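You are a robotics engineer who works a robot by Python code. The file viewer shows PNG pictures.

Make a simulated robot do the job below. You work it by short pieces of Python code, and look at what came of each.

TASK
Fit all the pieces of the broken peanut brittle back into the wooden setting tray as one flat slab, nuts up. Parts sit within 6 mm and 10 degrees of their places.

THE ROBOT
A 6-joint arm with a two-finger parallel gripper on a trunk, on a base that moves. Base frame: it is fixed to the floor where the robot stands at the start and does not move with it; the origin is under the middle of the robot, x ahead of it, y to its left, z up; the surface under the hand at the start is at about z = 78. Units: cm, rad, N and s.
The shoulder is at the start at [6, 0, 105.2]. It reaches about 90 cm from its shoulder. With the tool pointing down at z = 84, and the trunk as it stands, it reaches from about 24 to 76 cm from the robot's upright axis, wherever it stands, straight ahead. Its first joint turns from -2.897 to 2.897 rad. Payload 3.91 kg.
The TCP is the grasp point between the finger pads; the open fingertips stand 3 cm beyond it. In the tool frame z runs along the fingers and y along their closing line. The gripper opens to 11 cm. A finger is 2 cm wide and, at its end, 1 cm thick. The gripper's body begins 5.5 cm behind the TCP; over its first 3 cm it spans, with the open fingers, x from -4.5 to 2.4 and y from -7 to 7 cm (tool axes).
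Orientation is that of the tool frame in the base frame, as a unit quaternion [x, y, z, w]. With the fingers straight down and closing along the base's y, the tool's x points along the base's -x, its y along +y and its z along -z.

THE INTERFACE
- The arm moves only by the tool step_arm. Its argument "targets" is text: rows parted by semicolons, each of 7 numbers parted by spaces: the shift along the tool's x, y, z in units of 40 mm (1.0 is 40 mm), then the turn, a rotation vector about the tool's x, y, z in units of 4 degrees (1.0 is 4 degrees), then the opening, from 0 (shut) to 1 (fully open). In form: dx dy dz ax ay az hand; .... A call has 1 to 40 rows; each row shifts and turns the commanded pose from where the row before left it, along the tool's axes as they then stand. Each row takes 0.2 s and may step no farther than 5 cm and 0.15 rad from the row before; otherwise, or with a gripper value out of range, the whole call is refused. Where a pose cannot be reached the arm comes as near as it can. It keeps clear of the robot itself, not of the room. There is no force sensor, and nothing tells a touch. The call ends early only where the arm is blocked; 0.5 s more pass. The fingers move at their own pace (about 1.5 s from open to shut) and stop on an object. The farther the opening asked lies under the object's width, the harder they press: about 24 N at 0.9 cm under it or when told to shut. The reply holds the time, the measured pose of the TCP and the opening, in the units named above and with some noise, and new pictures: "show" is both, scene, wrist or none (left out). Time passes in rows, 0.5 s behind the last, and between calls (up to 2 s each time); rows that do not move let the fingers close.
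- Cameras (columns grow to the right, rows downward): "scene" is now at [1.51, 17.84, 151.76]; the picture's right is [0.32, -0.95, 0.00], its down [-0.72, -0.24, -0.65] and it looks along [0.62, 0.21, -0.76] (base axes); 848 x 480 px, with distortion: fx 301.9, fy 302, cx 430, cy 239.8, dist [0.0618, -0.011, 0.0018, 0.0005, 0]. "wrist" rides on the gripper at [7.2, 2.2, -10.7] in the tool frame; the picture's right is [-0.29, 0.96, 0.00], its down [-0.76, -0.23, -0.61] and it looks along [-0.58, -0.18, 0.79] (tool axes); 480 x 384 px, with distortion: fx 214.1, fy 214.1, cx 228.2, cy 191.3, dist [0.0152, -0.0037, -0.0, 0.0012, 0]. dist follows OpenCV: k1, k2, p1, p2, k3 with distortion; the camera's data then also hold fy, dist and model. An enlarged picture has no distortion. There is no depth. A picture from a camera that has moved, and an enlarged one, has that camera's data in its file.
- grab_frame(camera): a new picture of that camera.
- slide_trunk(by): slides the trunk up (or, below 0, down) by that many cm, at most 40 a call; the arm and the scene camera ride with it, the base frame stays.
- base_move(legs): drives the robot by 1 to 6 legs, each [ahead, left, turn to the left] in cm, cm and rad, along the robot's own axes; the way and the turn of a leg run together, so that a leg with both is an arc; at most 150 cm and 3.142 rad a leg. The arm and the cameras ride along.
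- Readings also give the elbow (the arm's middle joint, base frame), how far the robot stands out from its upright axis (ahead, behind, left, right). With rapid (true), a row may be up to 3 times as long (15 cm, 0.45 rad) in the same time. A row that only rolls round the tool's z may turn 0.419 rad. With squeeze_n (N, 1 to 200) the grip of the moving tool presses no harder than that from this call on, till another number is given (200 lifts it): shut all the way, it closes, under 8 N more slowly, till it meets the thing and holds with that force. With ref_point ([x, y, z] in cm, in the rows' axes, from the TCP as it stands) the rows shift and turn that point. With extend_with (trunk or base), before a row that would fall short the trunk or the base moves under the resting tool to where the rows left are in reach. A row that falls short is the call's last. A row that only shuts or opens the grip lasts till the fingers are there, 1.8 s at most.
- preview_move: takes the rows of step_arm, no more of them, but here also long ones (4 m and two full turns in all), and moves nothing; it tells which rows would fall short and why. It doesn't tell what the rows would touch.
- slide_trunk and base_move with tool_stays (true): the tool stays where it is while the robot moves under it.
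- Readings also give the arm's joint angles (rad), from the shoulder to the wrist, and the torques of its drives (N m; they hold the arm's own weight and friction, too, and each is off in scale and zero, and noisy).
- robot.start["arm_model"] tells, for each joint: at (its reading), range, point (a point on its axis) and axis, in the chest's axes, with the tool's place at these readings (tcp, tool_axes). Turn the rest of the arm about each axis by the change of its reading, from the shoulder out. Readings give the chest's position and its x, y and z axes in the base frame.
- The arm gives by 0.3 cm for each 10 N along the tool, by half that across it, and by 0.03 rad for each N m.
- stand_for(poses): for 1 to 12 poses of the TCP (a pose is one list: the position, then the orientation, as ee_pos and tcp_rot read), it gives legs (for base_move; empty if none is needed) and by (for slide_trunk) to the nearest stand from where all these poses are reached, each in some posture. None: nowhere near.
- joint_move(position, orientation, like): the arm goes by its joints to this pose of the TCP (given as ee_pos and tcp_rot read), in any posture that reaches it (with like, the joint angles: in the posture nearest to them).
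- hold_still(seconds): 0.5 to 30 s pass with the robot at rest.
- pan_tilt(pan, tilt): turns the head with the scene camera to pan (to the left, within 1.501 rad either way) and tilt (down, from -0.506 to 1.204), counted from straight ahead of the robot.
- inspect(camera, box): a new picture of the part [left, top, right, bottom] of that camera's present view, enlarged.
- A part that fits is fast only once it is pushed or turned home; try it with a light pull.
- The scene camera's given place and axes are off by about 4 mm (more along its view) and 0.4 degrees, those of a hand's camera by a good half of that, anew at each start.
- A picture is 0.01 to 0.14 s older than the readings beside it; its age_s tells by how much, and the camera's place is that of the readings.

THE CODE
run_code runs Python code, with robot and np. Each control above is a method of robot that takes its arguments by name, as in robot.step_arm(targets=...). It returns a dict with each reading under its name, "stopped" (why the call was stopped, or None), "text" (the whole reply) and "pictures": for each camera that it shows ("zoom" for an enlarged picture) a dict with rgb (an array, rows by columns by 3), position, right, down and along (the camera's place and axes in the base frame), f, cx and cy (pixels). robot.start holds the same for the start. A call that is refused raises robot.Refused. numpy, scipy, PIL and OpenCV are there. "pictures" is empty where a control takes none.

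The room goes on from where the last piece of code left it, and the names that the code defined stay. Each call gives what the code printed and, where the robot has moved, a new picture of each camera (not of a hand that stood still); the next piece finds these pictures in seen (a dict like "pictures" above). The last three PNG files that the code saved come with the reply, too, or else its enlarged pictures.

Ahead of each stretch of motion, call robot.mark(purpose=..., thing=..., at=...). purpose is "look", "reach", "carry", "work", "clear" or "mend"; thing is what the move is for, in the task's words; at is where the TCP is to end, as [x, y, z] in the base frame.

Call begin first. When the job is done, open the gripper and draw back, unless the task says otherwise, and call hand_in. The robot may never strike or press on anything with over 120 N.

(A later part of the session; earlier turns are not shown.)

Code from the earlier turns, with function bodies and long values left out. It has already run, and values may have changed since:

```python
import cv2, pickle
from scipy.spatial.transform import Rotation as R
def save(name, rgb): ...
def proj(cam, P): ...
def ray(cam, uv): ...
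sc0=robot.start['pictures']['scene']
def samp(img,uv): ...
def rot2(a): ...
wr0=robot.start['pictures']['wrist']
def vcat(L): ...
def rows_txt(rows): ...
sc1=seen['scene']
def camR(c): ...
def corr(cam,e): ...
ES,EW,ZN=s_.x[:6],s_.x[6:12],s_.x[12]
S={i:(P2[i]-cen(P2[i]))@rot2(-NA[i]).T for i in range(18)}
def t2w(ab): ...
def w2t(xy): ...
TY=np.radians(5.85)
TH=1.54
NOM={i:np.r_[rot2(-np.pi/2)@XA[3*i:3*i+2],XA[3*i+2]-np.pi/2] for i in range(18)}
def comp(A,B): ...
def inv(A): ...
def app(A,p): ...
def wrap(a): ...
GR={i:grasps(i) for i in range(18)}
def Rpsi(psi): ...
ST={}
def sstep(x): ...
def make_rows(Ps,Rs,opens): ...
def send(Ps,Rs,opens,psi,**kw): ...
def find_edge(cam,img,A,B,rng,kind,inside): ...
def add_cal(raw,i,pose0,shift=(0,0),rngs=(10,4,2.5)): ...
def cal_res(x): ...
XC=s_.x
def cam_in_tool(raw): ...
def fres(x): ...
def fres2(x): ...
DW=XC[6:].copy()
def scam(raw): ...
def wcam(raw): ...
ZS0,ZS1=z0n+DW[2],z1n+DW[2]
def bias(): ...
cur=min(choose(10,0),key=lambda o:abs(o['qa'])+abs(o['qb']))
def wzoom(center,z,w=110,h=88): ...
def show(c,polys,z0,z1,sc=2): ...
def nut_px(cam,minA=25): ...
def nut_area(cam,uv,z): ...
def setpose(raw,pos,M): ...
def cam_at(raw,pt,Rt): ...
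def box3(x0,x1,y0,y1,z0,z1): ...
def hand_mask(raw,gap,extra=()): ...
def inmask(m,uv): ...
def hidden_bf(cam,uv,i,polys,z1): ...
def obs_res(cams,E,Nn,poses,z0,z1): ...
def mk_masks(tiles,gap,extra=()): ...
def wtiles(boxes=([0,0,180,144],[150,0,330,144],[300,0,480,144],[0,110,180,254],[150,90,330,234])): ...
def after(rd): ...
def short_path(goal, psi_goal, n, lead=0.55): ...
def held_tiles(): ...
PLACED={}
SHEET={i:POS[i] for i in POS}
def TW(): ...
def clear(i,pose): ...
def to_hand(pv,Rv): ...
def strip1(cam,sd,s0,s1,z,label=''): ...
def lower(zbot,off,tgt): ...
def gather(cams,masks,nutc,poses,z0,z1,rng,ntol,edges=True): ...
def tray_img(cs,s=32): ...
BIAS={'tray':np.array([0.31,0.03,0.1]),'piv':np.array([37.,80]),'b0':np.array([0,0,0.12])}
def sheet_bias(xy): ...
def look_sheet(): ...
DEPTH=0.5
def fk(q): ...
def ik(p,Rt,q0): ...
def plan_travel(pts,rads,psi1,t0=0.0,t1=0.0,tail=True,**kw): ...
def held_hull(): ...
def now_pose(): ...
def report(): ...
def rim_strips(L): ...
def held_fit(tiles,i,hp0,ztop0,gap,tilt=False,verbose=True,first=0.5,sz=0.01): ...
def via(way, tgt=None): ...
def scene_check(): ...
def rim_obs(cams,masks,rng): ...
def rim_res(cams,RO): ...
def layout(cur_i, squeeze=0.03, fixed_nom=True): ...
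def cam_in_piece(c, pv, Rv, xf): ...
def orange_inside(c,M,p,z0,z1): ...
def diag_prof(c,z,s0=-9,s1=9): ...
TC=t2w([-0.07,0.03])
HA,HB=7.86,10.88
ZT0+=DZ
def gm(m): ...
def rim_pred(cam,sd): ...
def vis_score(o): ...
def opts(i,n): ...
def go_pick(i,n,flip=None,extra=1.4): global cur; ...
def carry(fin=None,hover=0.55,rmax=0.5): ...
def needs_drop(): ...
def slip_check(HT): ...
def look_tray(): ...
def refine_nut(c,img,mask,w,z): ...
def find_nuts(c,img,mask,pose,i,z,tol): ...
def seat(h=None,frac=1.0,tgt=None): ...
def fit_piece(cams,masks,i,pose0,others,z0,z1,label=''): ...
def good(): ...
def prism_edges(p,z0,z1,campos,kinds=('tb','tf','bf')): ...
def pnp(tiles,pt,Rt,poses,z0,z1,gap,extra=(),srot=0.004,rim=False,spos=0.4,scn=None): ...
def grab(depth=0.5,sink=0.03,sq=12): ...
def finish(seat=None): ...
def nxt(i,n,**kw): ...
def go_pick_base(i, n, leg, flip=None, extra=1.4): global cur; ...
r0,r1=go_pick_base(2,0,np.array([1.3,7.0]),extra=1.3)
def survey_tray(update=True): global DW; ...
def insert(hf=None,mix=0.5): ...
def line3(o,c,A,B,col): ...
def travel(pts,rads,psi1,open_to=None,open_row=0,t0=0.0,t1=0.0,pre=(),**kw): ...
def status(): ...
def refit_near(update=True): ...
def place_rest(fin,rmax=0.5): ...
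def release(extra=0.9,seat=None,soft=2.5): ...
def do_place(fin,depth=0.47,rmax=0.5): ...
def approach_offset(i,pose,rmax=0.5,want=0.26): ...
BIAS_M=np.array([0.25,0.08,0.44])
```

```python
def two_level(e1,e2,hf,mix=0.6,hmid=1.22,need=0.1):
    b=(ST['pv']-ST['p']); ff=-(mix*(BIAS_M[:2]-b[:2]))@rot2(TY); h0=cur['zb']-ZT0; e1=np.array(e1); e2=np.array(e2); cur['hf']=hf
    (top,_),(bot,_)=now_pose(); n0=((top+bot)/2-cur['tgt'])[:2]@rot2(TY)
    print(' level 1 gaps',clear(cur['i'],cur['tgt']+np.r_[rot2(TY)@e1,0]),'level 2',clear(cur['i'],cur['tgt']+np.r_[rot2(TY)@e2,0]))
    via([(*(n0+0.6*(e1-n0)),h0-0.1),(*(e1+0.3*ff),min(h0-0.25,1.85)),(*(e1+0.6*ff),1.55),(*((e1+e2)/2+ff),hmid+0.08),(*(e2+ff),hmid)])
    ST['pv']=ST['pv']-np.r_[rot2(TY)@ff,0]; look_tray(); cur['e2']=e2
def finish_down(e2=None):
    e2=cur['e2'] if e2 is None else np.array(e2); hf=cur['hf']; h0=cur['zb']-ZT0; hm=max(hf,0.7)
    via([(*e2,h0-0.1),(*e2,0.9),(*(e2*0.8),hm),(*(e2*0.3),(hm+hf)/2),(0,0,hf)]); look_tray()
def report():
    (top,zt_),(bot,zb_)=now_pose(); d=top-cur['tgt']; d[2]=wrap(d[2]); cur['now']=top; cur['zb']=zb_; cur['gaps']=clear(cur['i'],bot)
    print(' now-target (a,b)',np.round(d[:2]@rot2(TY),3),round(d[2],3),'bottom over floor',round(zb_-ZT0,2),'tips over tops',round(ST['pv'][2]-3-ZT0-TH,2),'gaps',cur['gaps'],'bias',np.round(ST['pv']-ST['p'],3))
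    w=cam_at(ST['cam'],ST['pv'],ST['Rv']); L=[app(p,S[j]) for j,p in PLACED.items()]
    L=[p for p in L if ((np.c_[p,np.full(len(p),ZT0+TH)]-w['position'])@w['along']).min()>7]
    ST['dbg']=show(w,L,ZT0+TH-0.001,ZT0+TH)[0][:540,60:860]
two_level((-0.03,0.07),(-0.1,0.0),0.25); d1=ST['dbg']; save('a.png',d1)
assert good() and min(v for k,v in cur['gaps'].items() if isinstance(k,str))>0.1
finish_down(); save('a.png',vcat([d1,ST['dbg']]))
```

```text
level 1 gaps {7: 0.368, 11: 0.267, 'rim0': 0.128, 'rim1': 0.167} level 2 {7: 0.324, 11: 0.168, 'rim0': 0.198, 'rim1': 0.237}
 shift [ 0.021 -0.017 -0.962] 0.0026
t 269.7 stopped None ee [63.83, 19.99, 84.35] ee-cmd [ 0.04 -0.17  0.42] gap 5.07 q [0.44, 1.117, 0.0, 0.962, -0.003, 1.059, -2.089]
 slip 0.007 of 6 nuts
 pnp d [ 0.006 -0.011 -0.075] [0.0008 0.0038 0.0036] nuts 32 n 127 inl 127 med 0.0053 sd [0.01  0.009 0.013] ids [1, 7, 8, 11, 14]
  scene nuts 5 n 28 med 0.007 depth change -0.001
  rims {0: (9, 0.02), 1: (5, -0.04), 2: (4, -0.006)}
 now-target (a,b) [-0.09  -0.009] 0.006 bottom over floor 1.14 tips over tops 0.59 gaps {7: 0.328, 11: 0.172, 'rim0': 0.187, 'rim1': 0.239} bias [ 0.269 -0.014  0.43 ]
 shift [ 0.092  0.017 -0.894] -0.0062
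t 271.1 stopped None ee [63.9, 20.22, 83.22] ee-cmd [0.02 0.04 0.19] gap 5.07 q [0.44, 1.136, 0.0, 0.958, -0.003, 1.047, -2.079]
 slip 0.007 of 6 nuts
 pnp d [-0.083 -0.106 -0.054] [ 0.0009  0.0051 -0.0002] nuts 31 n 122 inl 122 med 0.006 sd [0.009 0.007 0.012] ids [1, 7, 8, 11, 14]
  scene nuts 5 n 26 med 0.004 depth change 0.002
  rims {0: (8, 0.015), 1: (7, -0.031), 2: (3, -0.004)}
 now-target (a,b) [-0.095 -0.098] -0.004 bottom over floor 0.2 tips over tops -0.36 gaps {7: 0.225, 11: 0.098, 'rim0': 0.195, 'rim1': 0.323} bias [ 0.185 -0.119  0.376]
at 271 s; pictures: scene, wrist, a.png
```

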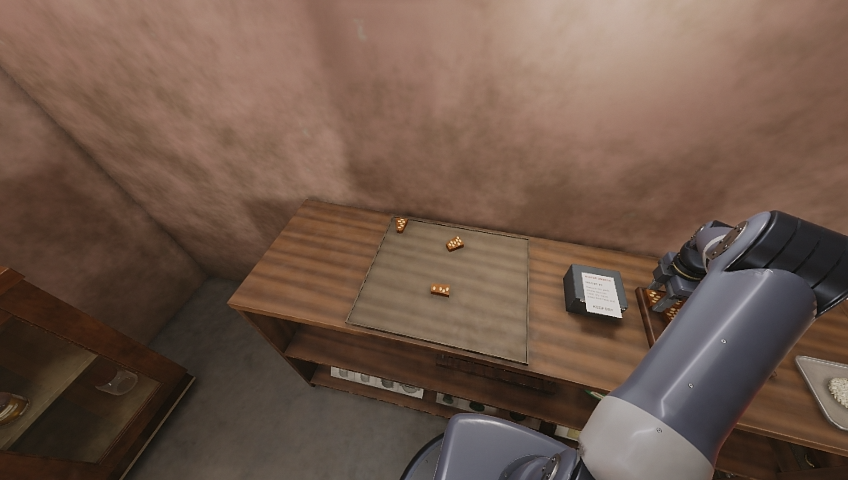

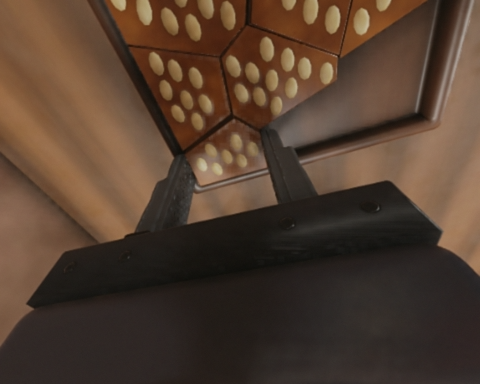

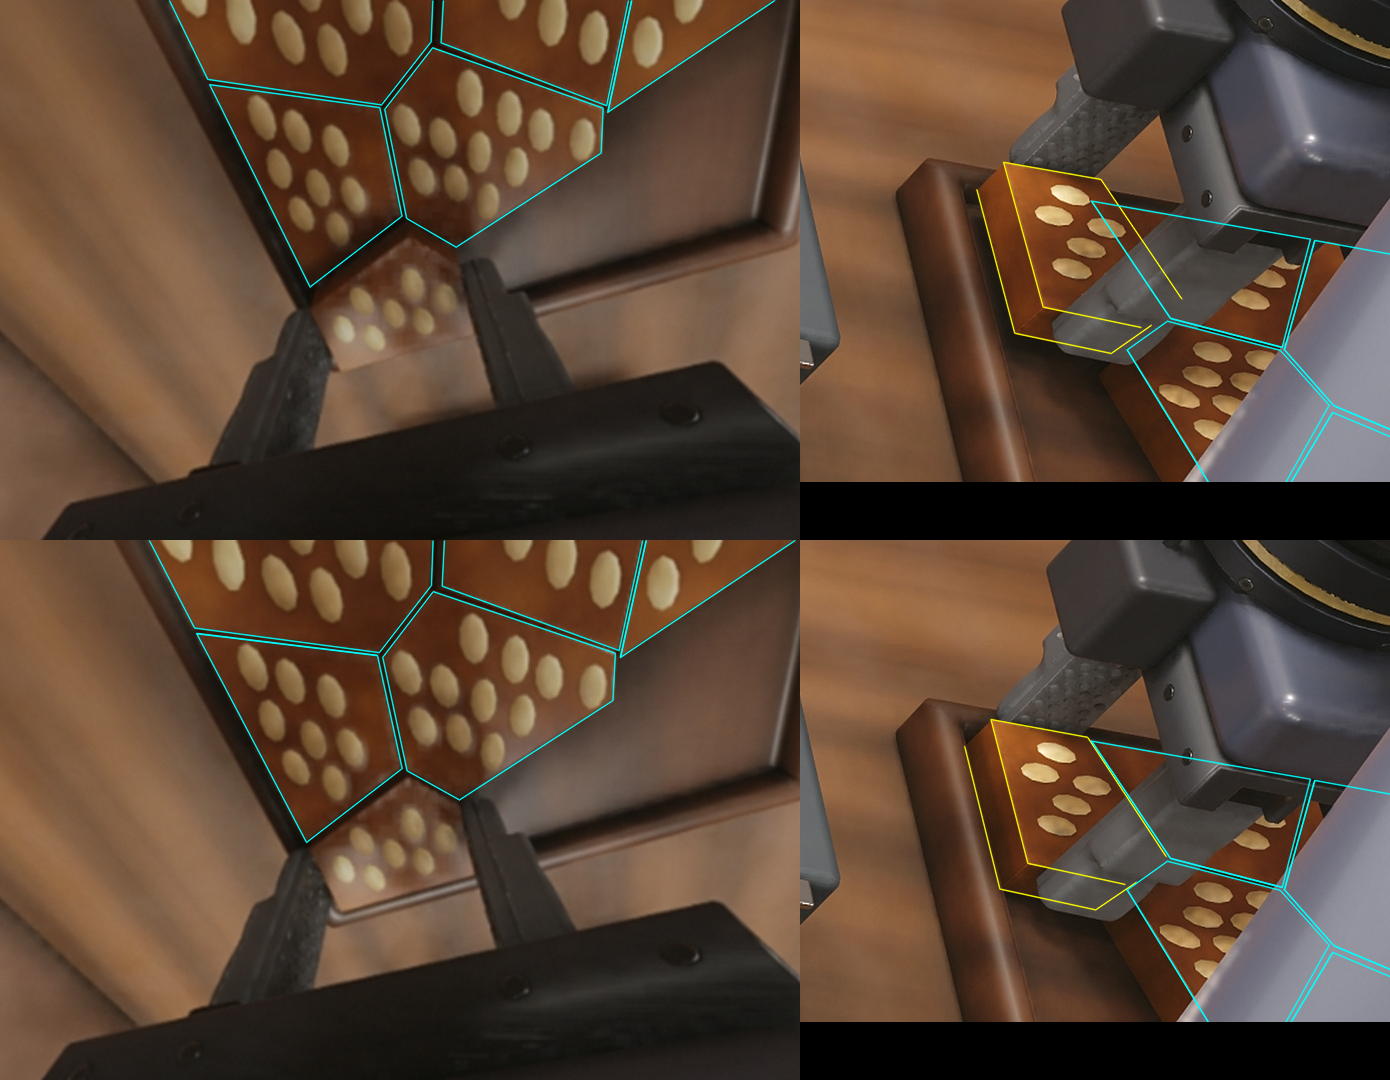

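```python
DWs=XC[6:].copy()
def scam0(raw):
    c=corr(raw,ES); c['position']=c['position']+DWs; return c
s0c,s1c=scam0(sc0),scam0(sc1)
def wall_fit(b0,b1,zl,zh):
    bb,zz=np.meshgrid(np.arange(b0,b1,0.25),np.arange(zl,zh,0.25)); A_=np.arange(20,26.01,0.2); out=[]
    for a in A_:
        P=np.concatenate([t2w(np.stack([np.full_like(bb,a),bb],-1)),zz[...,None]],-1)
        out.append(np.corrcoef(hp_(samp(s0c['rgb'],proj(s0c,P))).ravel(),hp_(samp(s1c['rgb'],proj(s1c,P))).ravel())[0,1])
    out=np.array(out); k=out.argmax(); k=min(max(k,4),len(A_)-5); pf=np.polyfit(A_[k-4:k+5],out[k-4:k+5],2); return round(-pf[1]/2/pf[0],2),round(out[k],2)
def hp_(a):
    g=cv2.cvtColor(a,cv2.COLOR_RGB2GRAY).astype(np.float32); return cv2.GaussianBlur(g,(0,0),1.2)-cv2.GaussianBlur(g,(0,0),5)
for bx in ((40,65,86,104),(65,95,86,104),(65,95,100,118),(90,120,86,104)): print(bx,wall_fit(*bx))
g=GR[0][0]; A=comp(SHEET[0],g['pose']); print('grasp',w2t(A[:2]),np.degrees(wrap(A[2]-TY)),w2t(app(SHEET[0],S[0])))
c=cam_at(wr0,np.zeros(3),np.eye(3)); d=ray(c,[[28,303],[66,250],[390,181],[443,232]]); print(c['position']+d*((-5.5-c['position'][2])/d[:,2])[:,None])
print(ST['rd']['stands out'],ST['rd']['robot x, y, heading'],ST['rd']['ee_pos'],ST['psi'])
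for rr_ in (r0,r1): print(rr_['stands out'],rr_['ee_pos'],rr_['chest position'])
save('a.png',robot.inspect(camera='scene',box=[630,210,790,330])['pictures']['zoom']['rgb'])
```

```text
(40, 65, 86, 104) (np.float64(23.2), np.float64(0.92))
(65, 95, 86, 104) (np.float64(23.13), np.float64(0.86))
(65, 95, 100, 118) (np.float64(23.06), np.float64(0.84))
(90, 120, 86, 104) (np.float64(23.16), np.float64(0.93))
grasp [16.25508938 81.51047922] 93.7862766389949 [[13.58390454 82.38690646]
 [13.55353298 81.30427946]
 [13.95158419 80.62541234]
 [19.05420263 80.24255092]
 [18.78686026 84.28221494]]
[[ -0.49040425 -10.06577955  -5.5       ]
 [  2.31564396  -5.39608139  -5.5       ]
 [  2.21873175   5.52023131  -5.5       ]
 [ -0.58016299   7.51414011  -5.5       ]]
[65.6, 29.6, 29.6, 35.4] [3.96, 45.07, 0.001] [63.9, 20.22, 83.22] 1.6432056535652575
[66.6, 29.6, 42.5, 29.6] [63.73, 75.11, 89.27] [2.9, 38.65, 105.21]
[66.6, 29.6, 42.5, 29.6] [65.14, 81.78, 89.3] [4.17, 45.29, 105.07]
at 271 s; pictures: a.png
```

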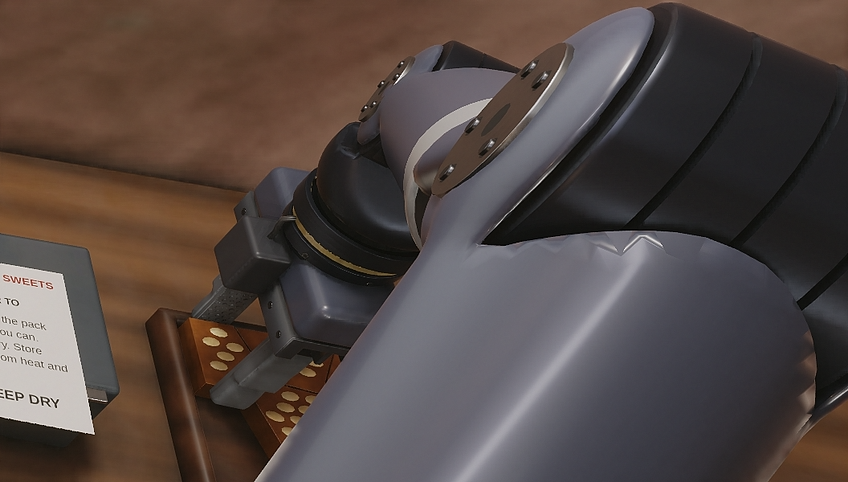

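```python
import inspect as _i
finish(seat=0.2); save('a.png',ST['dbg'])
```

```text
 seat [0.089 0.107 0.002]
t 272.2 stopped None ee [64.03, 20.17, 83.3] ee-cmd [ 0.06 -0.12  0.26] gap 6.01 q [0.436, 1.14, 0.0, 0.948, -0.005, 1.056, -2.077]
 after release [-0.007 -0.038 -0.002] 12 60 60 True
at 272 s; pictures: scene, wrist, a.png
```

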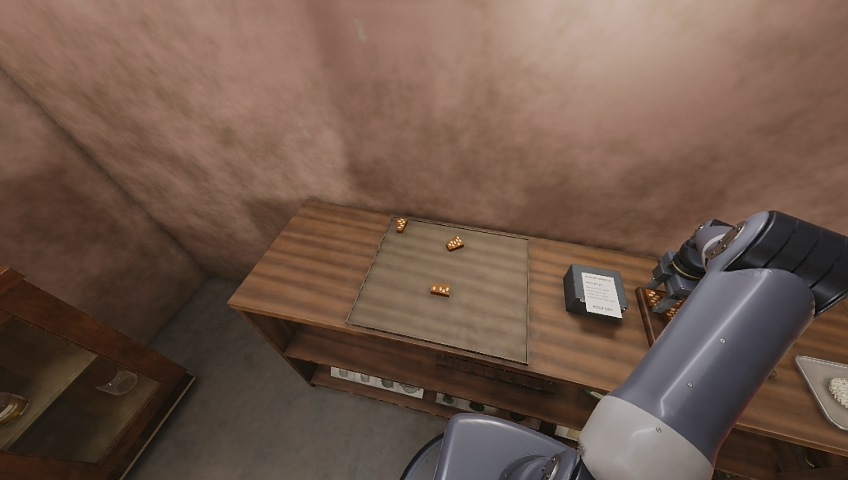

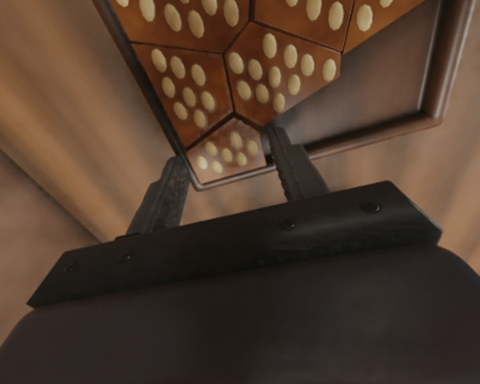

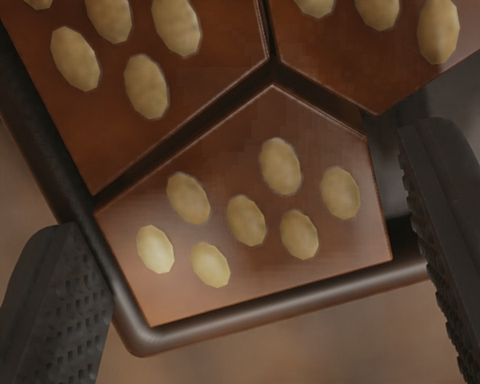

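```python
leg=np.array([-1.8,18.5])
sh0=ST['sh'].copy(); ST['sh']=sh0+leg
for i in (0,3,12):
    print(i,SHEET[i],w2t(SHEET[i][:2]),[ (np.round(g['gp'],2) if isinstance(g,dict) else g) for g in GR[i]])
    for o in opts(i,0):
        print('   ',{k:(np.round(v,2) if isinstance(v,(float,np.ndarray)) else v) for k,v in o.items()}, np.linalg.norm(o['A'][:2]-ST['sh']),np.linalg.norm(o['B'][:2]-ST['sh']), w2t(o['A'][:2]))
ST['sh']=sh0
print(TC,TY,ST['psi'],ST['rd']['text'])
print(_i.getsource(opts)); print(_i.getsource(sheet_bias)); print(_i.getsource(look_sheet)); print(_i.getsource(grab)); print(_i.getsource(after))
```

```text
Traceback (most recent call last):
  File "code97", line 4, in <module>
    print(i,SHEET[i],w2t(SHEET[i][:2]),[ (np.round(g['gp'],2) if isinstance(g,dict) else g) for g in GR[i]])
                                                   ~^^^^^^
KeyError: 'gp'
at 272 s; pictures: none, as the robot has not moved
```

```python
ST['sh']=sh0+leg
for i in (0,3,12):
    print(i,SHEET[i],w2t(SHEET[i][:2]),len(GR[i]))
    for o in opts(i,0):
        print('   ',{k:(np.round(v,2) if isinstance(v,(float,np.ndarray)) else v) for k,v in o.items()}, np.linalg.norm(o['A'][:2]-ST['sh']),np.linalg.norm(o['B'][:2]-ST['sh']), w2t(o['A'][:2]))
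ST['sh']=sh0
print(sh0,TC,TY,ST['psi'],ST['rd']['text'])
```

```text
0 [68.09010162 93.78020574 -1.47742629] [16.62855616 81.94134482] 1
 option [67.76 93.31  1.74] [54.22 16.75 -1.47] q7 -1.28 0.67 vis 26 camwall 16.9
 option [67.76 93.31 -1.4 ] [54.22 16.75  1.67] q7 1.87 -2.47 vis 62 camwall 15.6
    {'i': 0, 'gp': array([ 0.43, -0.37, -3.07]), 'A': array([67.76, 93.31,  1.74]), 'B': array([54.22, 16.75, -1.47]), 'w': np.float64(5.42), 'qa': np.float64(-1.28), 'qb': np.float64(0.67), 'over': [3, 11], 'vis': 26} 66.41949770521876 65.58080407284604 [16.25508938 81.51047922]
    {'i': 0, 'gp': array([ 0.43, -0.37,  0.07]), 'A': array([67.76, 93.31, -1.4 ]), 'B': array([54.22, 16.75,  1.67]), 'w': np.float64(5.42), 'qa': np.float64(1.87), 'qb': np.float64(-2.47), 'over': [3, 11], 'vis': 62} 66.41949770521876 65.58080407284604 [16.25508938 81.51047922]
3 [65.81657287 74.60377454  0.82991697] [12.41232031 63.09650994] 3
 option [65.69 74.72  0.74] [58.96 19.62 -1.48] q7 -0.55 0.77 vis 9 camwall 4.6
 option [65.69 74.72 -2.41] [58.96 19.62  1.66] q7 2.6 -2.37 vis 47 camwall 20.0
    {'i': 3, 'gp': array([ 0.  ,  0.17, -0.09]), 'A': array([65.69, 74.72,  0.74]), 'B': array([58.96, 19.62, -1.48]), 'w': np.float64(5.01), 'qa': np.float64(-0.55), 'qb': np.float64(0.77), 'over': [11, 12, 16], 'vis': 9} 58.40596934906283 67.05984130713469 [12.29946427 63.2279841 ]
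    {'i': 3, 'gp': array([0.  , 0.17, 3.05]), 'A': array([65.69, 74.72, -2.41]), 'B': array([58.96, 19.62,  1.66]), 'w': np.float64(5.01), 'qa': np.float64(2.6), 'qb': np.float64(-2.37), 'over': [11, 12, 16], 'vis': 47} 58.40596934906283 67.05984130713469 [12.29946427 63.2279841 ]
12 [48.592085   73.91237625  0.18094739] [-4.79293527 64.1643089 ] 4
 option [48.57 74.03  0.22] [53.77 19.34  1.66] q7 0.03 -2.43 vis 54 camwall -14.2
 option [48.57 74.03  3.36] [53.77 19.34 -1.48] q7 -3.11 0.71 vis 17 camwall 4.6
    {'i': 12, 'gp': array([-0.  ,  0.12,  0.04]), 'A': array([48.57, 74.03,  0.22]), 'B': array([53.77, 19.34,  1.66]), 'w': np.float64(5.06), 'qa': np.float64(0.03), 'qb': np.float64(-2.43), 'over': [3], 'vis': 54} 41.545099618196296 63.428119685609815 [-4.80251312 64.27922728]
    {'i': 12, 'gp': array([-0.  ,  0.12,  3.18]), 'A': array([48.57, 74.03,  3.36]), 'B': array([53.77, 19.34, -1.48]), 'w': np.float64(5.06), 'qa': np.float64(-3.11), 'qb': np.float64(0.71), 'over': [3], 'vis': 17} 41.545099618196296 63.428119685609815 [-4.80251312 64.27922728]
[10.15 45.12] [59.8999716  10.57074329] 0.10210176124166827 1.6432056535652575 time_s: 272.2
ee_pos: [64.03, 20.17, 83.3]
tcp_rot: [0.733, -0.68, 0.0, 0.002]
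finger_gap: 6.01
joint angles: [0.436, 1.14, 0.0, 0.948, -0.005, 1.056, -2.077]
joint torques: [-0.95, -21.34, 0.43, -5.54, -0.11, 0.1, -0.18]
elbow: [39.02, 31.98, 123.13]
joints allow a turn about the tool's z of: [5.061, -0.873]
trunk travel left (down, up): [-49.2, 9.8]
robot x, y, heading: [3.96, 45.07, 0.001]
stands out: [65.8, 29.6, 29.6, 35.3]
chest position: [4.0, 45.03, 105.19]
chest axes: [[1.0, 0.0028, -0.0011], [-0.0028, 1.0, 0.0002], [0.0011, -0.0002, 1.0]]
head pan, tilt: [0.325, 0.862]
at 272 s; pictures: none, as the robot has not moved
```

```python
def go_pick_base2(i,n,leg,flip,extra,back):
    global cur
    sh0=ST['sh'].copy(); ST['sh']=sh0+leg; os_=opts(i,n); ST['sh']=sh0
    new=os_[flip]; A=new['A']
    goal=np.r_[A[:2]-leg-rot2(TY)@[back,0],89.5]-sheet_bias(A[:2])
    Ps,ps=plan_travel([np.r_[ST['p'][:2],91.5],np.r_[goal[:2],91.5],goal],[(6,14),(10,2)],A[2],t0=2.5,t1=0,tail=False)
    print(len(Ps),'max a',max(w2t(p[:2])[0] for p in Ps),'min z over box',min(p[2] for p in Ps if 24<p[1]<48))
    cur=new; robot.mark(purpose='reach',thing='peanut brittle piece',at=[float(v) for v in np.r_[A[:2],ZS1+3-DEPTH]])
    o2=(cur['w']+extra)/11
    r0=send(Ps,[Rpsi(a) for a in ps],[ST['open'] if k<5 else o2 for k in range(len(Ps))],A[2])
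    print(r0['stands out'])
    r1=robot.base_move(legs=[[float(leg[0]),float(leg[1]),0.0]]); print(r1['text'])
    return r0,r1
leg=np.array([-1.8,17.6])
r0,r1=go_pick_base2(0,0,leg,0,1.15,3.0)
print(r0['text'])
```

```text
option [67.76 93.31  1.74] [54.22 16.75 -1.47] q7 -1.26 0.68 vis 26 camwall 16.9
 option [67.76 93.31 -1.4 ] [54.22 16.75  1.67] q7 1.88 -2.46 vis 62 camwall 15.6
19 max a 13.305172736253708 min z over box 90.74285489209684
t 277.0 stopped None ee [66.47, 75.39, 89.31] ee-cmd [-0.17  0.04 -0.07] gap 6.53 q [-0.489, 1.175, 0.0, 0.67, -0.003, 1.3, -1.248]
[68.5, 29.6, 35.4, 29.6]
time_s: 278.8
ee_pos: [64.49, 93.18, 89.4]
tcp_rot: [0.766, -0.643, 0.001, 0.003]
finger_gap: 6.53
joint angles: [-0.489, 1.175, 0.0, 0.67, -0.003, 1.3, -1.248]
joint torques: [-1.12, -22.61, 0.33, -6.34, -0.17, 0.1, -0.15]
elbow: [36.52, 78.07, 121.99]
trunk travel left (down, up): [-49.2, 9.8]
robot x, y, heading: [2.02, 62.44, 0.006]
stands out: [68.5, 29.6, 35.4, 29.6]
chest position: [2.2, 62.81, 105.18]
chest axes: [[1.0, 0.0085, -0.0012], [-0.0085, 1.0, -0.0013], [0.0012, 0.0013, 1.0]]
head pan, tilt: [0.325, 0.862]
time_s: 277.0
ee_pos: [66.47, 75.39, 89.31]
tcp_rot: [0.765, -0.644, 0.002, 0.003]
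finger_gap: 6.53
joint angles: [-0.489, 1.175, 0.0, 0.67, -0.003, 1.3, -1.248]
joint torques: [-0.77, -23.39, 0.37, -6.01, -0.1, 0.06, -0.2]
elbow: [38.36, 60.53, 122.19]
joints allow a turn about the tool's z of: [4.189, -1.745]
trunk travel left (down, up): [-49.2, 9.8]
robot x, y, heading: [3.96, 45.07, 0.001]
stands out: [68.5, 29.6, 35.4, 29.6]
chest position: [4.17, 45.25, 105.18]
chest axes: [[1.0, 0.0028, -0.0012], [-0.0028, 1.0, -0.0012], [0.0012, 0.0012, 1.0]]
head pan, tilt: [0.325, 0.862]
at 279 s; pictures: scene, wrist
```

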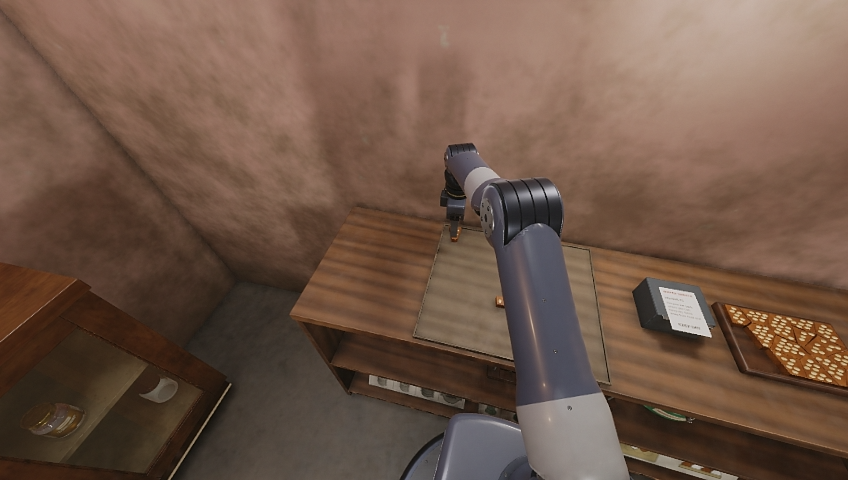

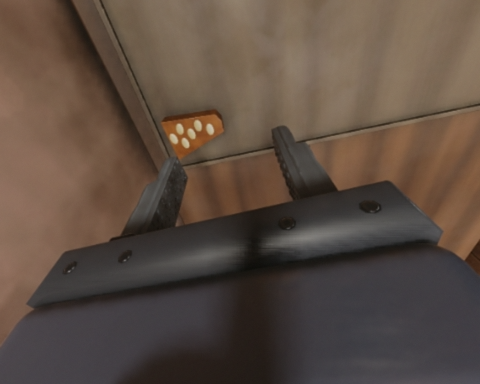

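```python
c0=r0['pictures']['wrist']; c1=seen['wrist']
dR=camR(c1)@camR(c0).T if abs(np.linalg.det(camR(c0))-1)<0.01 else None
print(c0['position'],c1['position'],np.array(c1['position'])-c0['position'],R.from_matrix(dR).as_rotvec())
print(np.array(r1['ee_pos'])-r0['ee_pos'])
for k in range(3):
    g=robot.grab_frame(camera='wrist'); print(g['pictures']['wrist']['position'],g['pictures']['wrist']['along'],g.get('ee_pos'))
print(BIAS)
```

```text
[ 65.54  67.97 100.11] [ 63.52  85.77 100.04] [-2.02 17.8  -0.07] [ 0.00061598 -0.00284663  0.00338899]
[-1.98 17.79  0.09]
[ 63.52  85.77 100.04] [ 0.0713  0.5987 -0.7978] None
[ 63.52  85.77 100.04] [ 0.0713  0.5987 -0.7978] None
[ 63.52  85.77 100.04] [ 0.0713  0.5987 -0.7978] None
{'tray': array([0.27, 0.  , 0.44]), 'piv': array([37., 80.]), 'b0': array([0.  , 0.  , 0.12])}
at 279 s; pictures: none, as the robot has not moved
```

```python
dB=np.array([-2.0,17.8,0.0]); dps=0.005
ST['sh']=ST['sh']+np.array([-1.95,17.5]); ST['p']=ST['p']+dB; ST['psi']+=dps; ST['R']=R.from_rotvec([0,0,dps]).as_matrix()@ST['R']; ST['cam']=seen['wrist']; ST['rd']=r1
look_sheet(); print(ST['pv']-ST['p'], R.from_matrix(ST['Rv']@ST['R'].T).as_rotvec())
import cv2
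Kd=np.array([0.0152,-0.0037,0,0.0012,0]); Kw=np.array([[214.1,0,228.2],[0,214.1,191.3],[0,0,1]])
def wall_img(c,a,b0=60,b1=95,z0=80,z1=98,s=10):
    bb,zz=np.meshgrid(np.arange(b0,b1,1/s),np.arange(z1,z0,-1/s))
    xy=TC+np.stack([np.full_like(bb,a),bb],-1)@rot2(TY).T
    P=np.concatenate([xy,zz[...,None]],-1).reshape(-1,3)
    Q=(P-np.array(c['position']))@camR(c); ok=Q[:,2]>1
    Q[~ok]=[0,0,1]
    uv=cv2.projectPoints(Q,np.zeros(3),np.zeros(3),Kw,Kd)[0].reshape(*bb.shape,2).astype(np.float32)
    m=ok.reshape(bb.shape)&(uv[...,0]>1)&(uv[...,0]<478)&(uv[...,1]>1)&(uv[...,1]<382)&((np.hypot(Q[:,0],Q[:,1])/Q[:,2]).reshape(bb.shape)<1.6)
    im=cv2.remap(c['rgb'],uv[...,0],uv[...,1],cv2.INTER_LINEAR); im[~m]=0
    return im,m
ims=[wall_img(c,23.1,55,115,70,100,8)[0] for c in (c0,c1)]
save('a.png',vcat(ims)); save('b.png',ST['dbg'])
```

```text
pnp d [0.011 0.016 0.107] [-0.003  -0.0009 -0.0002] nuts 13 n 89 inl 89 med 0.0036 sd [0.035 0.034 0.031] ids [0]
 piece 0 [-0. -0.  0.] 13 89 89 True
 finger room (9, -1)
[-0.04780246  0.07095058  0.22651946] [-0.00295928 -0.00092824 -0.0002436 ]
at 279 s; pictures: a.png, b.png
```

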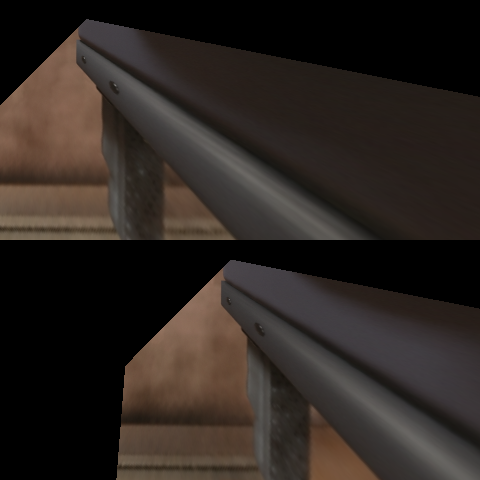

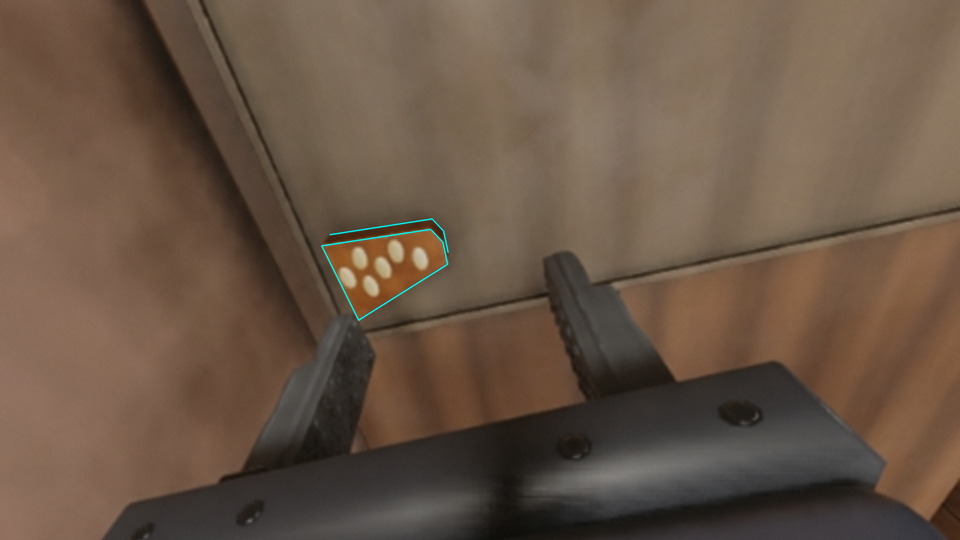

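```python
z=robot.inspect(camera='wrist',box=[130,90,250,186])['pictures']['zoom']; save('a.png',z['rgb'])
scB=ST['sc']; scC=robot.grab_frame(camera='scene')['pictures']['scene']
Ks=np.array([[301.9,0,430],[0,302,239.8],[0,0,1]]); Ds=np.array([0.0618,-0.011,0.0018,0.0005,0])
g0=cv2.cvtColor(scB['rgb'],cv2.COLOR_RGB2GRAY); g1=cv2.cvtColor(scC['rgb'],cv2.COLOR_RGB2GRAY)
save('b.png',vcat([scB['rgb'],scC['rgb']])); print(scB['position'],scC['position'],R.from_matrix(camR(scC)@camR(scB).T).as_rotvec(),DW,ZS0)
```

```text
[  5.44  63.14 151.75] [  3.55  80.64 151.75] [-0.00032854  0.00060954  0.00576022] [0.39647838 0.0013353  0.07590257] 78.92636415082308
at 279 s; pictures: a.png, b.png
```

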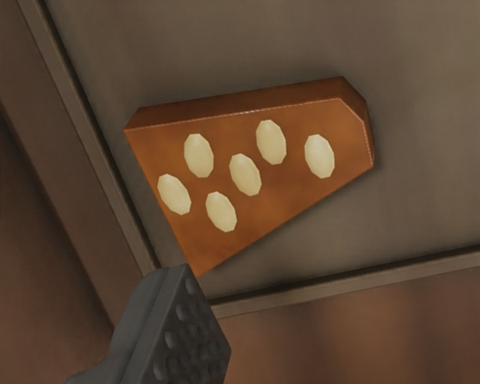

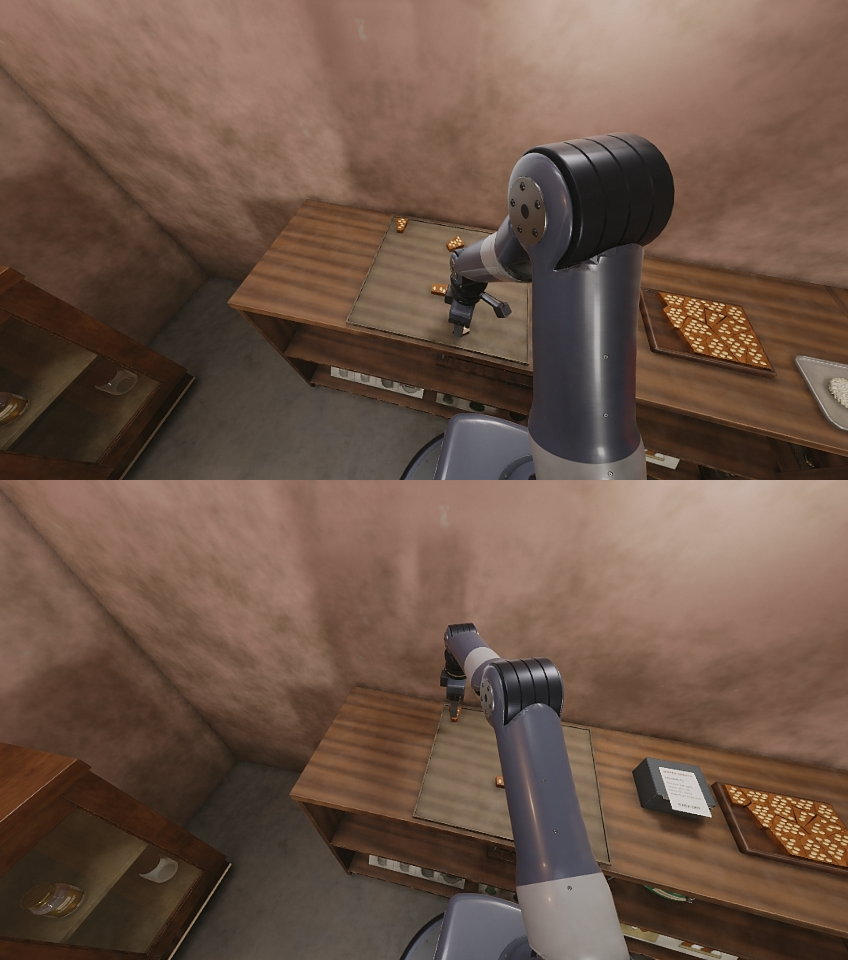

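```python
from scipy import ndimage as ndi
def sproj(c,P):
    Q=(P.reshape(-1,3)-np.array(c['position']))@camR(c)
    return cv2.projectPoints(Q,np.zeros(3),np.zeros(3),Ks,Ds)[0].reshape(*P.shape[:-1],2).astype(np.float32)
cB,cC=scam(scB),scam(scC)
def patch(c,g,P):
    uv=sproj(c,P); im=cv2.remap(g.astype(np.float32),uv[...,0],uv[...,1],cv2.INTER_CUBIC); im=ndi.gaussian_filter(im,1.0)-ndi.gaussian_filter(im,5); return im[8:-8,8:-8]
def ncc(a,b): a=a-a.mean(); b=b-b.mean(); return (a*b).sum()/np.sqrt((a*a).sum()*(b*b).sum())
def wallP(a,b0,b1,z0,z1,s=3):
    bb,zz=np.meshgrid(np.arange(b0,b1,1/s),np.arange(z1,z0,-1/s)); xy=TC+np.stack([np.full_like(bb,a),bb],-1)@rot2(TY).T
    return np.concatenate([xy,zz[...,None]],-1)
for (b0,b1,z0,z1) in [(95,125,82,105),(95,125,100,125),(60,95,118,135),(100,140,85,120),(30,60,125,138)]:
    As=np.arange(19,27,0.1); sc_=[ncc(patch(cB,g0,wallP(a,b0,b1,z0,z1)),patch(cC,g1,wallP(a,b0,b1,z0,z1))) for a in As]
    print((b0,b1,z0,z1),round(As[np.argmax(sc_)],2),round(max(sc_),3))
def tabP(z,a0,a1,b0,b1,s=3):
    aa,bb=np.meshgrid(np.arange(a0,a1,1/s),np.arange(b0,b1,1/s)); xy=TC+np.stack([aa,bb],-1)@rot2(TY).T
    return np.concatenate([xy,np.full_like(aa,z)[...,None]],-1)
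for (a0,a1,b0,b1) in [(-20,10,78,100),(-20,-8,70,95)]:
    Zs=np.arange(76,82,0.1); sc_=[ncc(patch(cB,g0,tabP(z,a0,a1,b0,b1)),patch(cC,g1,tabP(z,a0,a1,b0,b1))) for z in Zs]
    print('table',round(Zs[np.argmax(sc_)],2),round(max(sc_),3))
cs=survey_tray(); status()
```

```text
(95, 125, 82, 105) 23.4 0.877
(95, 125, 100, 125) 22.8 0.622
(60, 95, 118, 135) 23.0 0.691
(100, 140, 85, 120) 23.0 0.866
(30, 60, 125, 138) 23.1 0.884
table 78.2 0.918
table 78.9 0.953
 scene shift [0.004 0.015]
 tray 13 moved [-0.005  0.007 -0.009] 4 21 21 True
 tray 16 moved [0.108 0.03  0.   ] 14 79 69 True
 gaps 16 {7: 0.237, 11: 0.32, 'rim0': -0.013, 'rim1': 0.244}
{10: [-0.15, -0.14, 0.0], 13: [-0.06, -0.0, -0.01], 4: [-0.01, -0.11, -0.0], 6: [-0.18, -0.24, 0.0], 9: [0.01, -0.11, 0.0], 5: [-0.08, -0.32, 0.01], 15: [-0.04, -0.08, 0.0], 2: [0.05, -0.14, 0.01], 17: [-0.08, -0.27, 0.06], 8: [0.01, -0.22, 0.0], 1: [-0.08, -0.14, 0.0], 14: [-0.02, -0.13, -0.0], 7: [0.01, -0.29, 0.01], 11: [0.01, -0.27, 0.01], 16: [0.13, -0.12, -0.01]}
at 279 s; pictures: 958_zoom.png, 959_zoom.png
```

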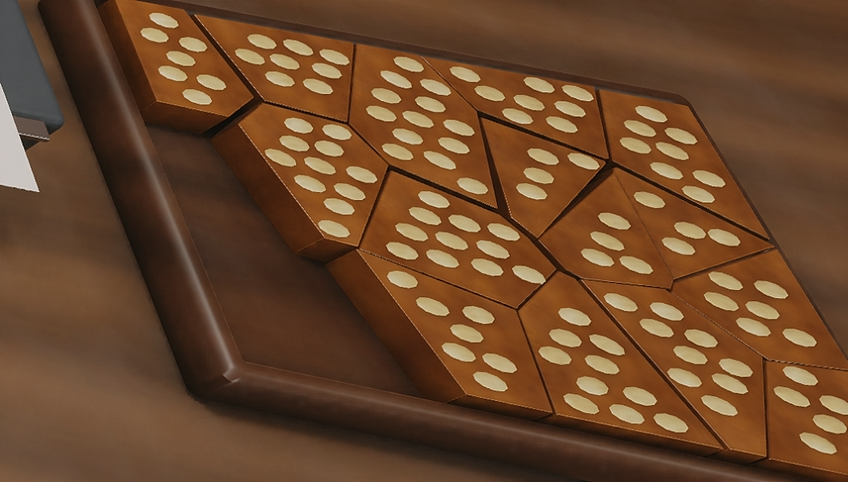

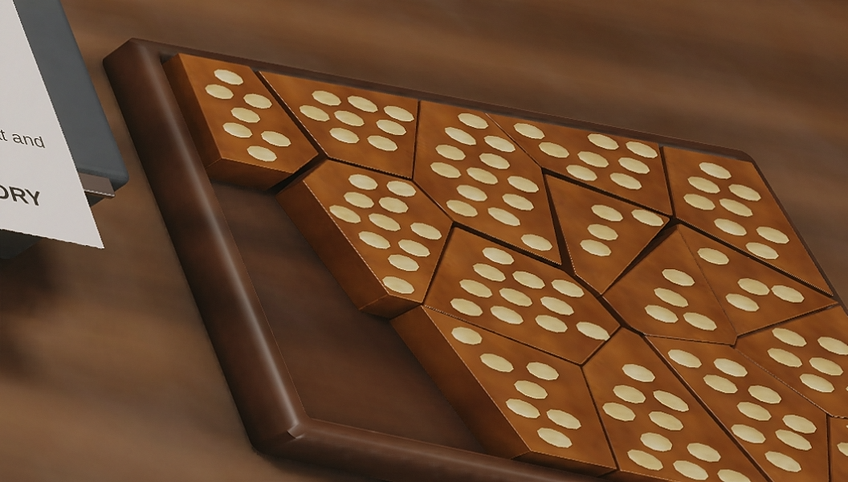

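```python
A=cur['A']; b=ST['pv']-ST['p']
goal=np.r_[A[:2]-rot2(TY)@[0.2,0],ZS1+3+1.2]-b
robot.mark(purpose='reach',thing='peanut brittle piece',at=[float(v) for v in np.r_[A[:2],ZS1+3-DEPTH]])
rd=travel([goal+[0,0,2.0],goal],[(2.5,1.5)],A[2]); print(rd['stands out'],rd['robot x, y, heading'])
look_sheet(); print(ST['pv']-ST['p'],w2t(ST['pv'][:2]),R.from_matrix(ST['Rv']@ST['R'].T).as_rotvec()); save('a.png',ST['dbg'])
```

```text
rows 8
t 280.7 stopped None ee [67.35, 93.26, 84.48] ee-cmd [-0.26  0.04  0.04] gap 6.53 q [-0.468, 1.346, 0.0, 0.475, -0.003, 1.326, -1.267]
[71.5, 29.6, 35.4, 29.6] [2.02, 62.43, 0.006]
 pnp d [0.004 0.068 0.17 ] [-0.0013 -0.0007  0.0043] nuts 6 n 56 inl 55 med 0.003 sd [0.02  0.019 0.027] ids [0]
 piece 0 [-0. -0. -0.] 6 56 55 True
 finger room (9, -1)
[-0.05508267  0.1293754   0.28963009] [16.053802   81.56934181] [-0.00134492 -0.00066524  0.00433011]
at 281 s; pictures: scene, wrist, a.png
```

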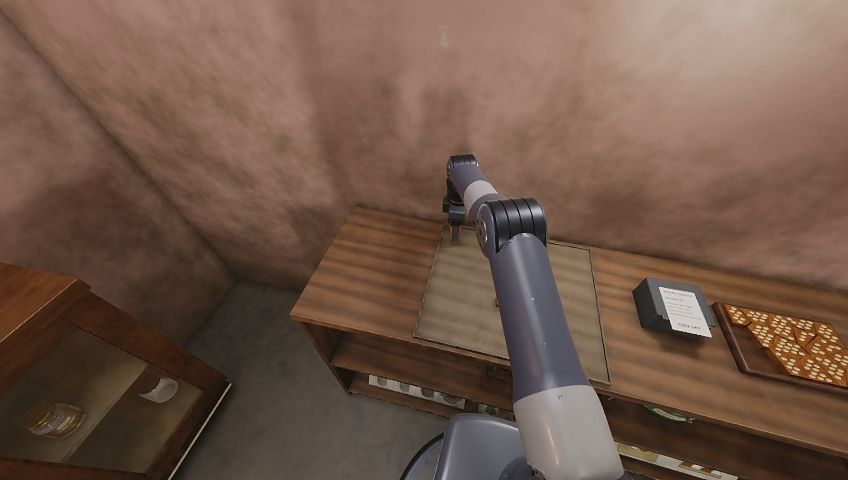

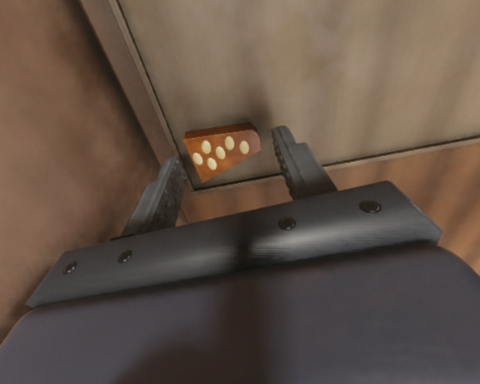

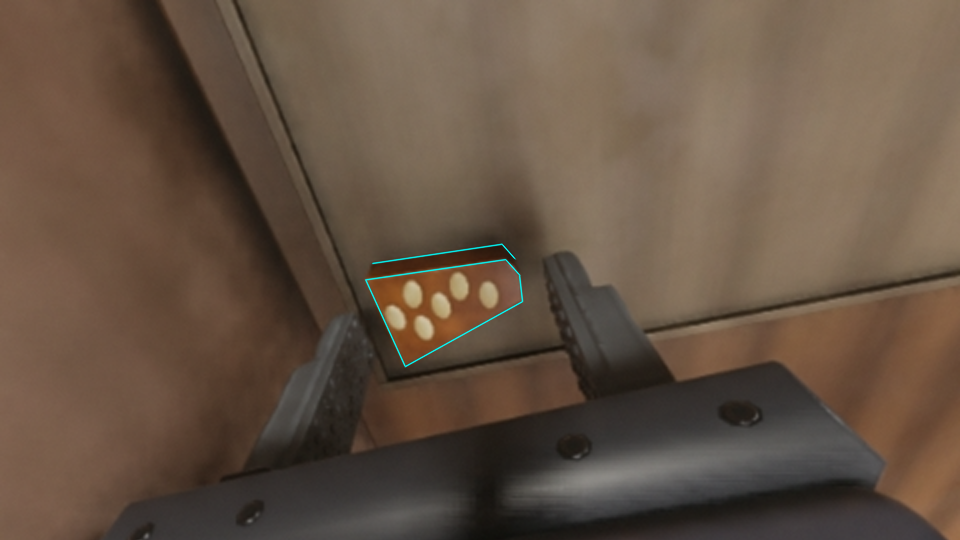

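```python
keep={j:SHEET.pop(j) for j in (3,12)}
try: ok=grab(0.47)
finally: SHEET.update(keep)
print(ok,cur['depth'],cur['hp'],inv(cur['gp'])); save('a.png',ST['dbg'])
for fin in [(0,-0.1),(0,-0.15),(0,-0.2),(-0.05,-0.15)]:
    tgt=comp(TW(),NOM[0]+np.r_[fin,0]); off=approach_offset(0,tgt,0.5); print(fin,clear(0,tgt),np.round(off@rot2(TY),2),clear(0,tgt+np.r_[off,0]))
```

```text
t 282.9 stopped None ee [67.53, 93.12, 82.71] ee-cmd [-0.29 -0.06 -0.03] gap 5.35 q [-0.466, 1.377, 0.0, 0.463, -0.007, 1.306, -1.26]
 held d [ 0.115 -0.009  0.012  0.141  0.    -0.   ] depth 0.611 nuts 10 n 62 inl 62 med 0.0028
 width 5.42 gap 5.35
True 0.6107585777359326 [ 0.51989923 -0.40988297  3.07844915] [ 0.40526331 -0.40110379  3.06677793]
(0, -0.1) {1: 0.348, 14: 0.168, 11: 0.173, 'rim2': 0.125} [0.03 0.2 ] {1: 0.528, 14: 0.347, 11: 0.158, 'rim2': 0.159}
(0, -0.15) {1: 0.3, 14: 0.12, 11: 0.169, 'rim2': 0.125} [0.03 0.1 ] {1: 0.385, 14: 0.205, 11: 0.151, 'rim2': 0.152}
(0, -0.2) {1: 0.252, 14: 0.072, 11: 0.164, 'rim2': 0.125} [0.03 0.15] {1: 0.387, 14: 0.206, 11: 0.152, 'rim2': 0.151}
(-0.05, -0.15) {1: 0.314, 14: 0.134, 11: 0.219, 'rim2': 0.075} [0.08 0.06] {1: 0.354, 14: 0.174, 11: 0.148, 'rim2': 0.152}
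at 283 s; pictures: scene, wrist, a.png
```

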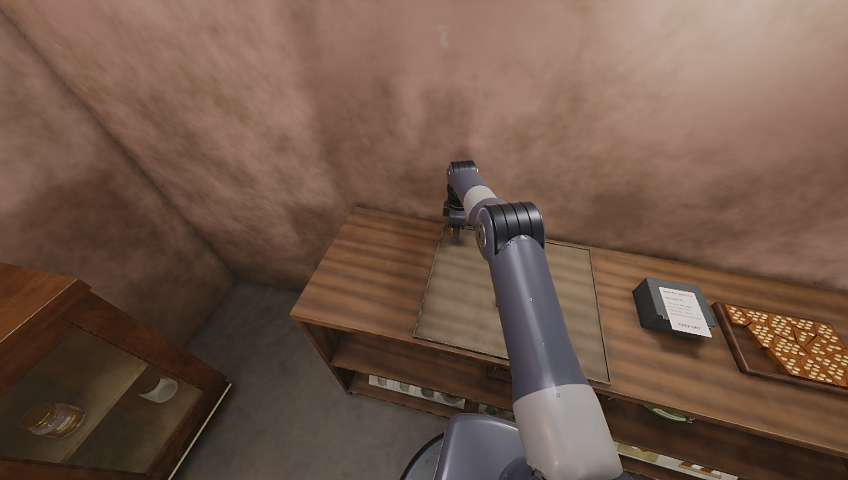

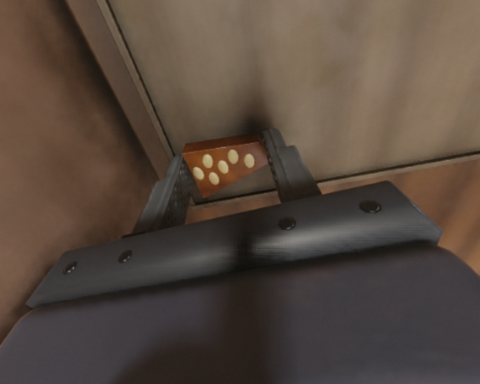

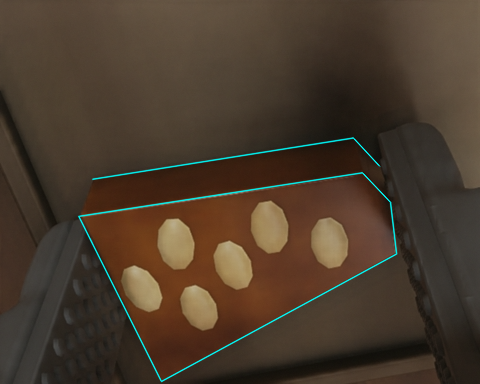

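```python
i=0; fin=(0,-0.17); tgt=comp(TW(),NOM[i]+np.r_[fin,0]); off=rot2(TY)@np.array([0.03,0.25]); print(clear(i,tgt+np.r_[off,0]))
B=comp(tgt,inv(cur['hp'])); B[2]=cur['B'][2]+wrap(B[2]-cur['B'][2])
goal=np.r_[B[:2]+off,ZT0+TH+0.8+TH-cur['depth']+3]-BIAS['tray']
p0=ST['p'].copy(); back=rot2(TY)@np.array([-1.,0])
pts=[np.r_[p0[:2]+back*4.0,92.5],np.r_[goal[:2],92.5],goal]
Ps,ps=plan_travel(pts,[(7.5,16),(13,5)],B[2],3,2.5)
def ext_a(p,psi):
    Rr=Rpsi(psi); C=np.array([[x,y,-7] for x in(-4.5,2.4) for y in(-5.9,5.9)]+[[9.8,y,-10] for y in (-1,5)])
    return max(w2t((p+Rr@c)[:2])[0] for c in C)
for p,a in zip(Ps,ps): print(np.round(p,1),round(a,2),round(ext_a(p,a),2))
print(ext_a(p0,ST['psi']),np.linalg.norm(goal[:2]-ST['sh']))
rows=make_rows(Ps,[Rpsi(a) for a in ps],[0.]*len(Ps)); print(robot.preview_move(targets=rows_txt(rows))['text'])
```

```text
{1: 0.513, 14: 0.332, 11: 0.16, 'rim2': 0.155}
[67.7 93.2 83.1] 1.73 22.17
[67.2 93.1 84.3] 1.73 21.67
[66.3 93.  86.3] 1.71 20.79
[65.2 91.7 88.8] 1.62 19.65
[64.  88.7 90.8] 1.5 18.62
[63.1 85.  91.9] 1.36 17.74
[62.4 81.3 92.3] 1.22 16.99
[61.9 77.8 92.5] 1.08 16.25
[61.5 74.5 92.5] 0.95 15.46
[61.  71.2 92.5] 0.81 14.56
[60.6 68.  92.5] 0.67 13.54
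[60.2 64.9 92.5] 0.53 12.4
[59.8 61.8 92.5] 0.4 11.14
[59.4 58.7 92.5] 0.26 9.78
[59.  55.7 92.5] 0.12 8.32
[58.6 52.6 92.5] -0.02 8.17
[58.2 49.5 92.5] -0.15 8.14
[57.8 46.4 92.5] -0.29 8.0
[57.4 43.3 92.5] -0.43 7.72
[57.  40.1 92.5] -0.57 7.3
[56.6 36.8 92.5] -0.7 6.73
[56.1 33.4 92.5] -0.84 5.99
[55.7 29.9 92.5] -0.98 5.08
[55.2 26.2 92.4] -1.12 3.99
[54.7 22.4 91.9] -1.25 2.74
[54.3 19.1 90.8] -1.36 1.6
[54.  17.3 89. ] -1.44 0.86
[54.  16.9 87.2] -1.48 0.68
[54.  16.9 86.2] -1.48 0.68
[54.  16.9 85.6] -1.48 0.68
[54.  16.9 85.2] -1.48 0.68
[54.  16.9 85.1] -1.48 0.68
22.3324246445055 64.66603181609575
every row is in reach
at 283 s; pictures: scene, wrist
```

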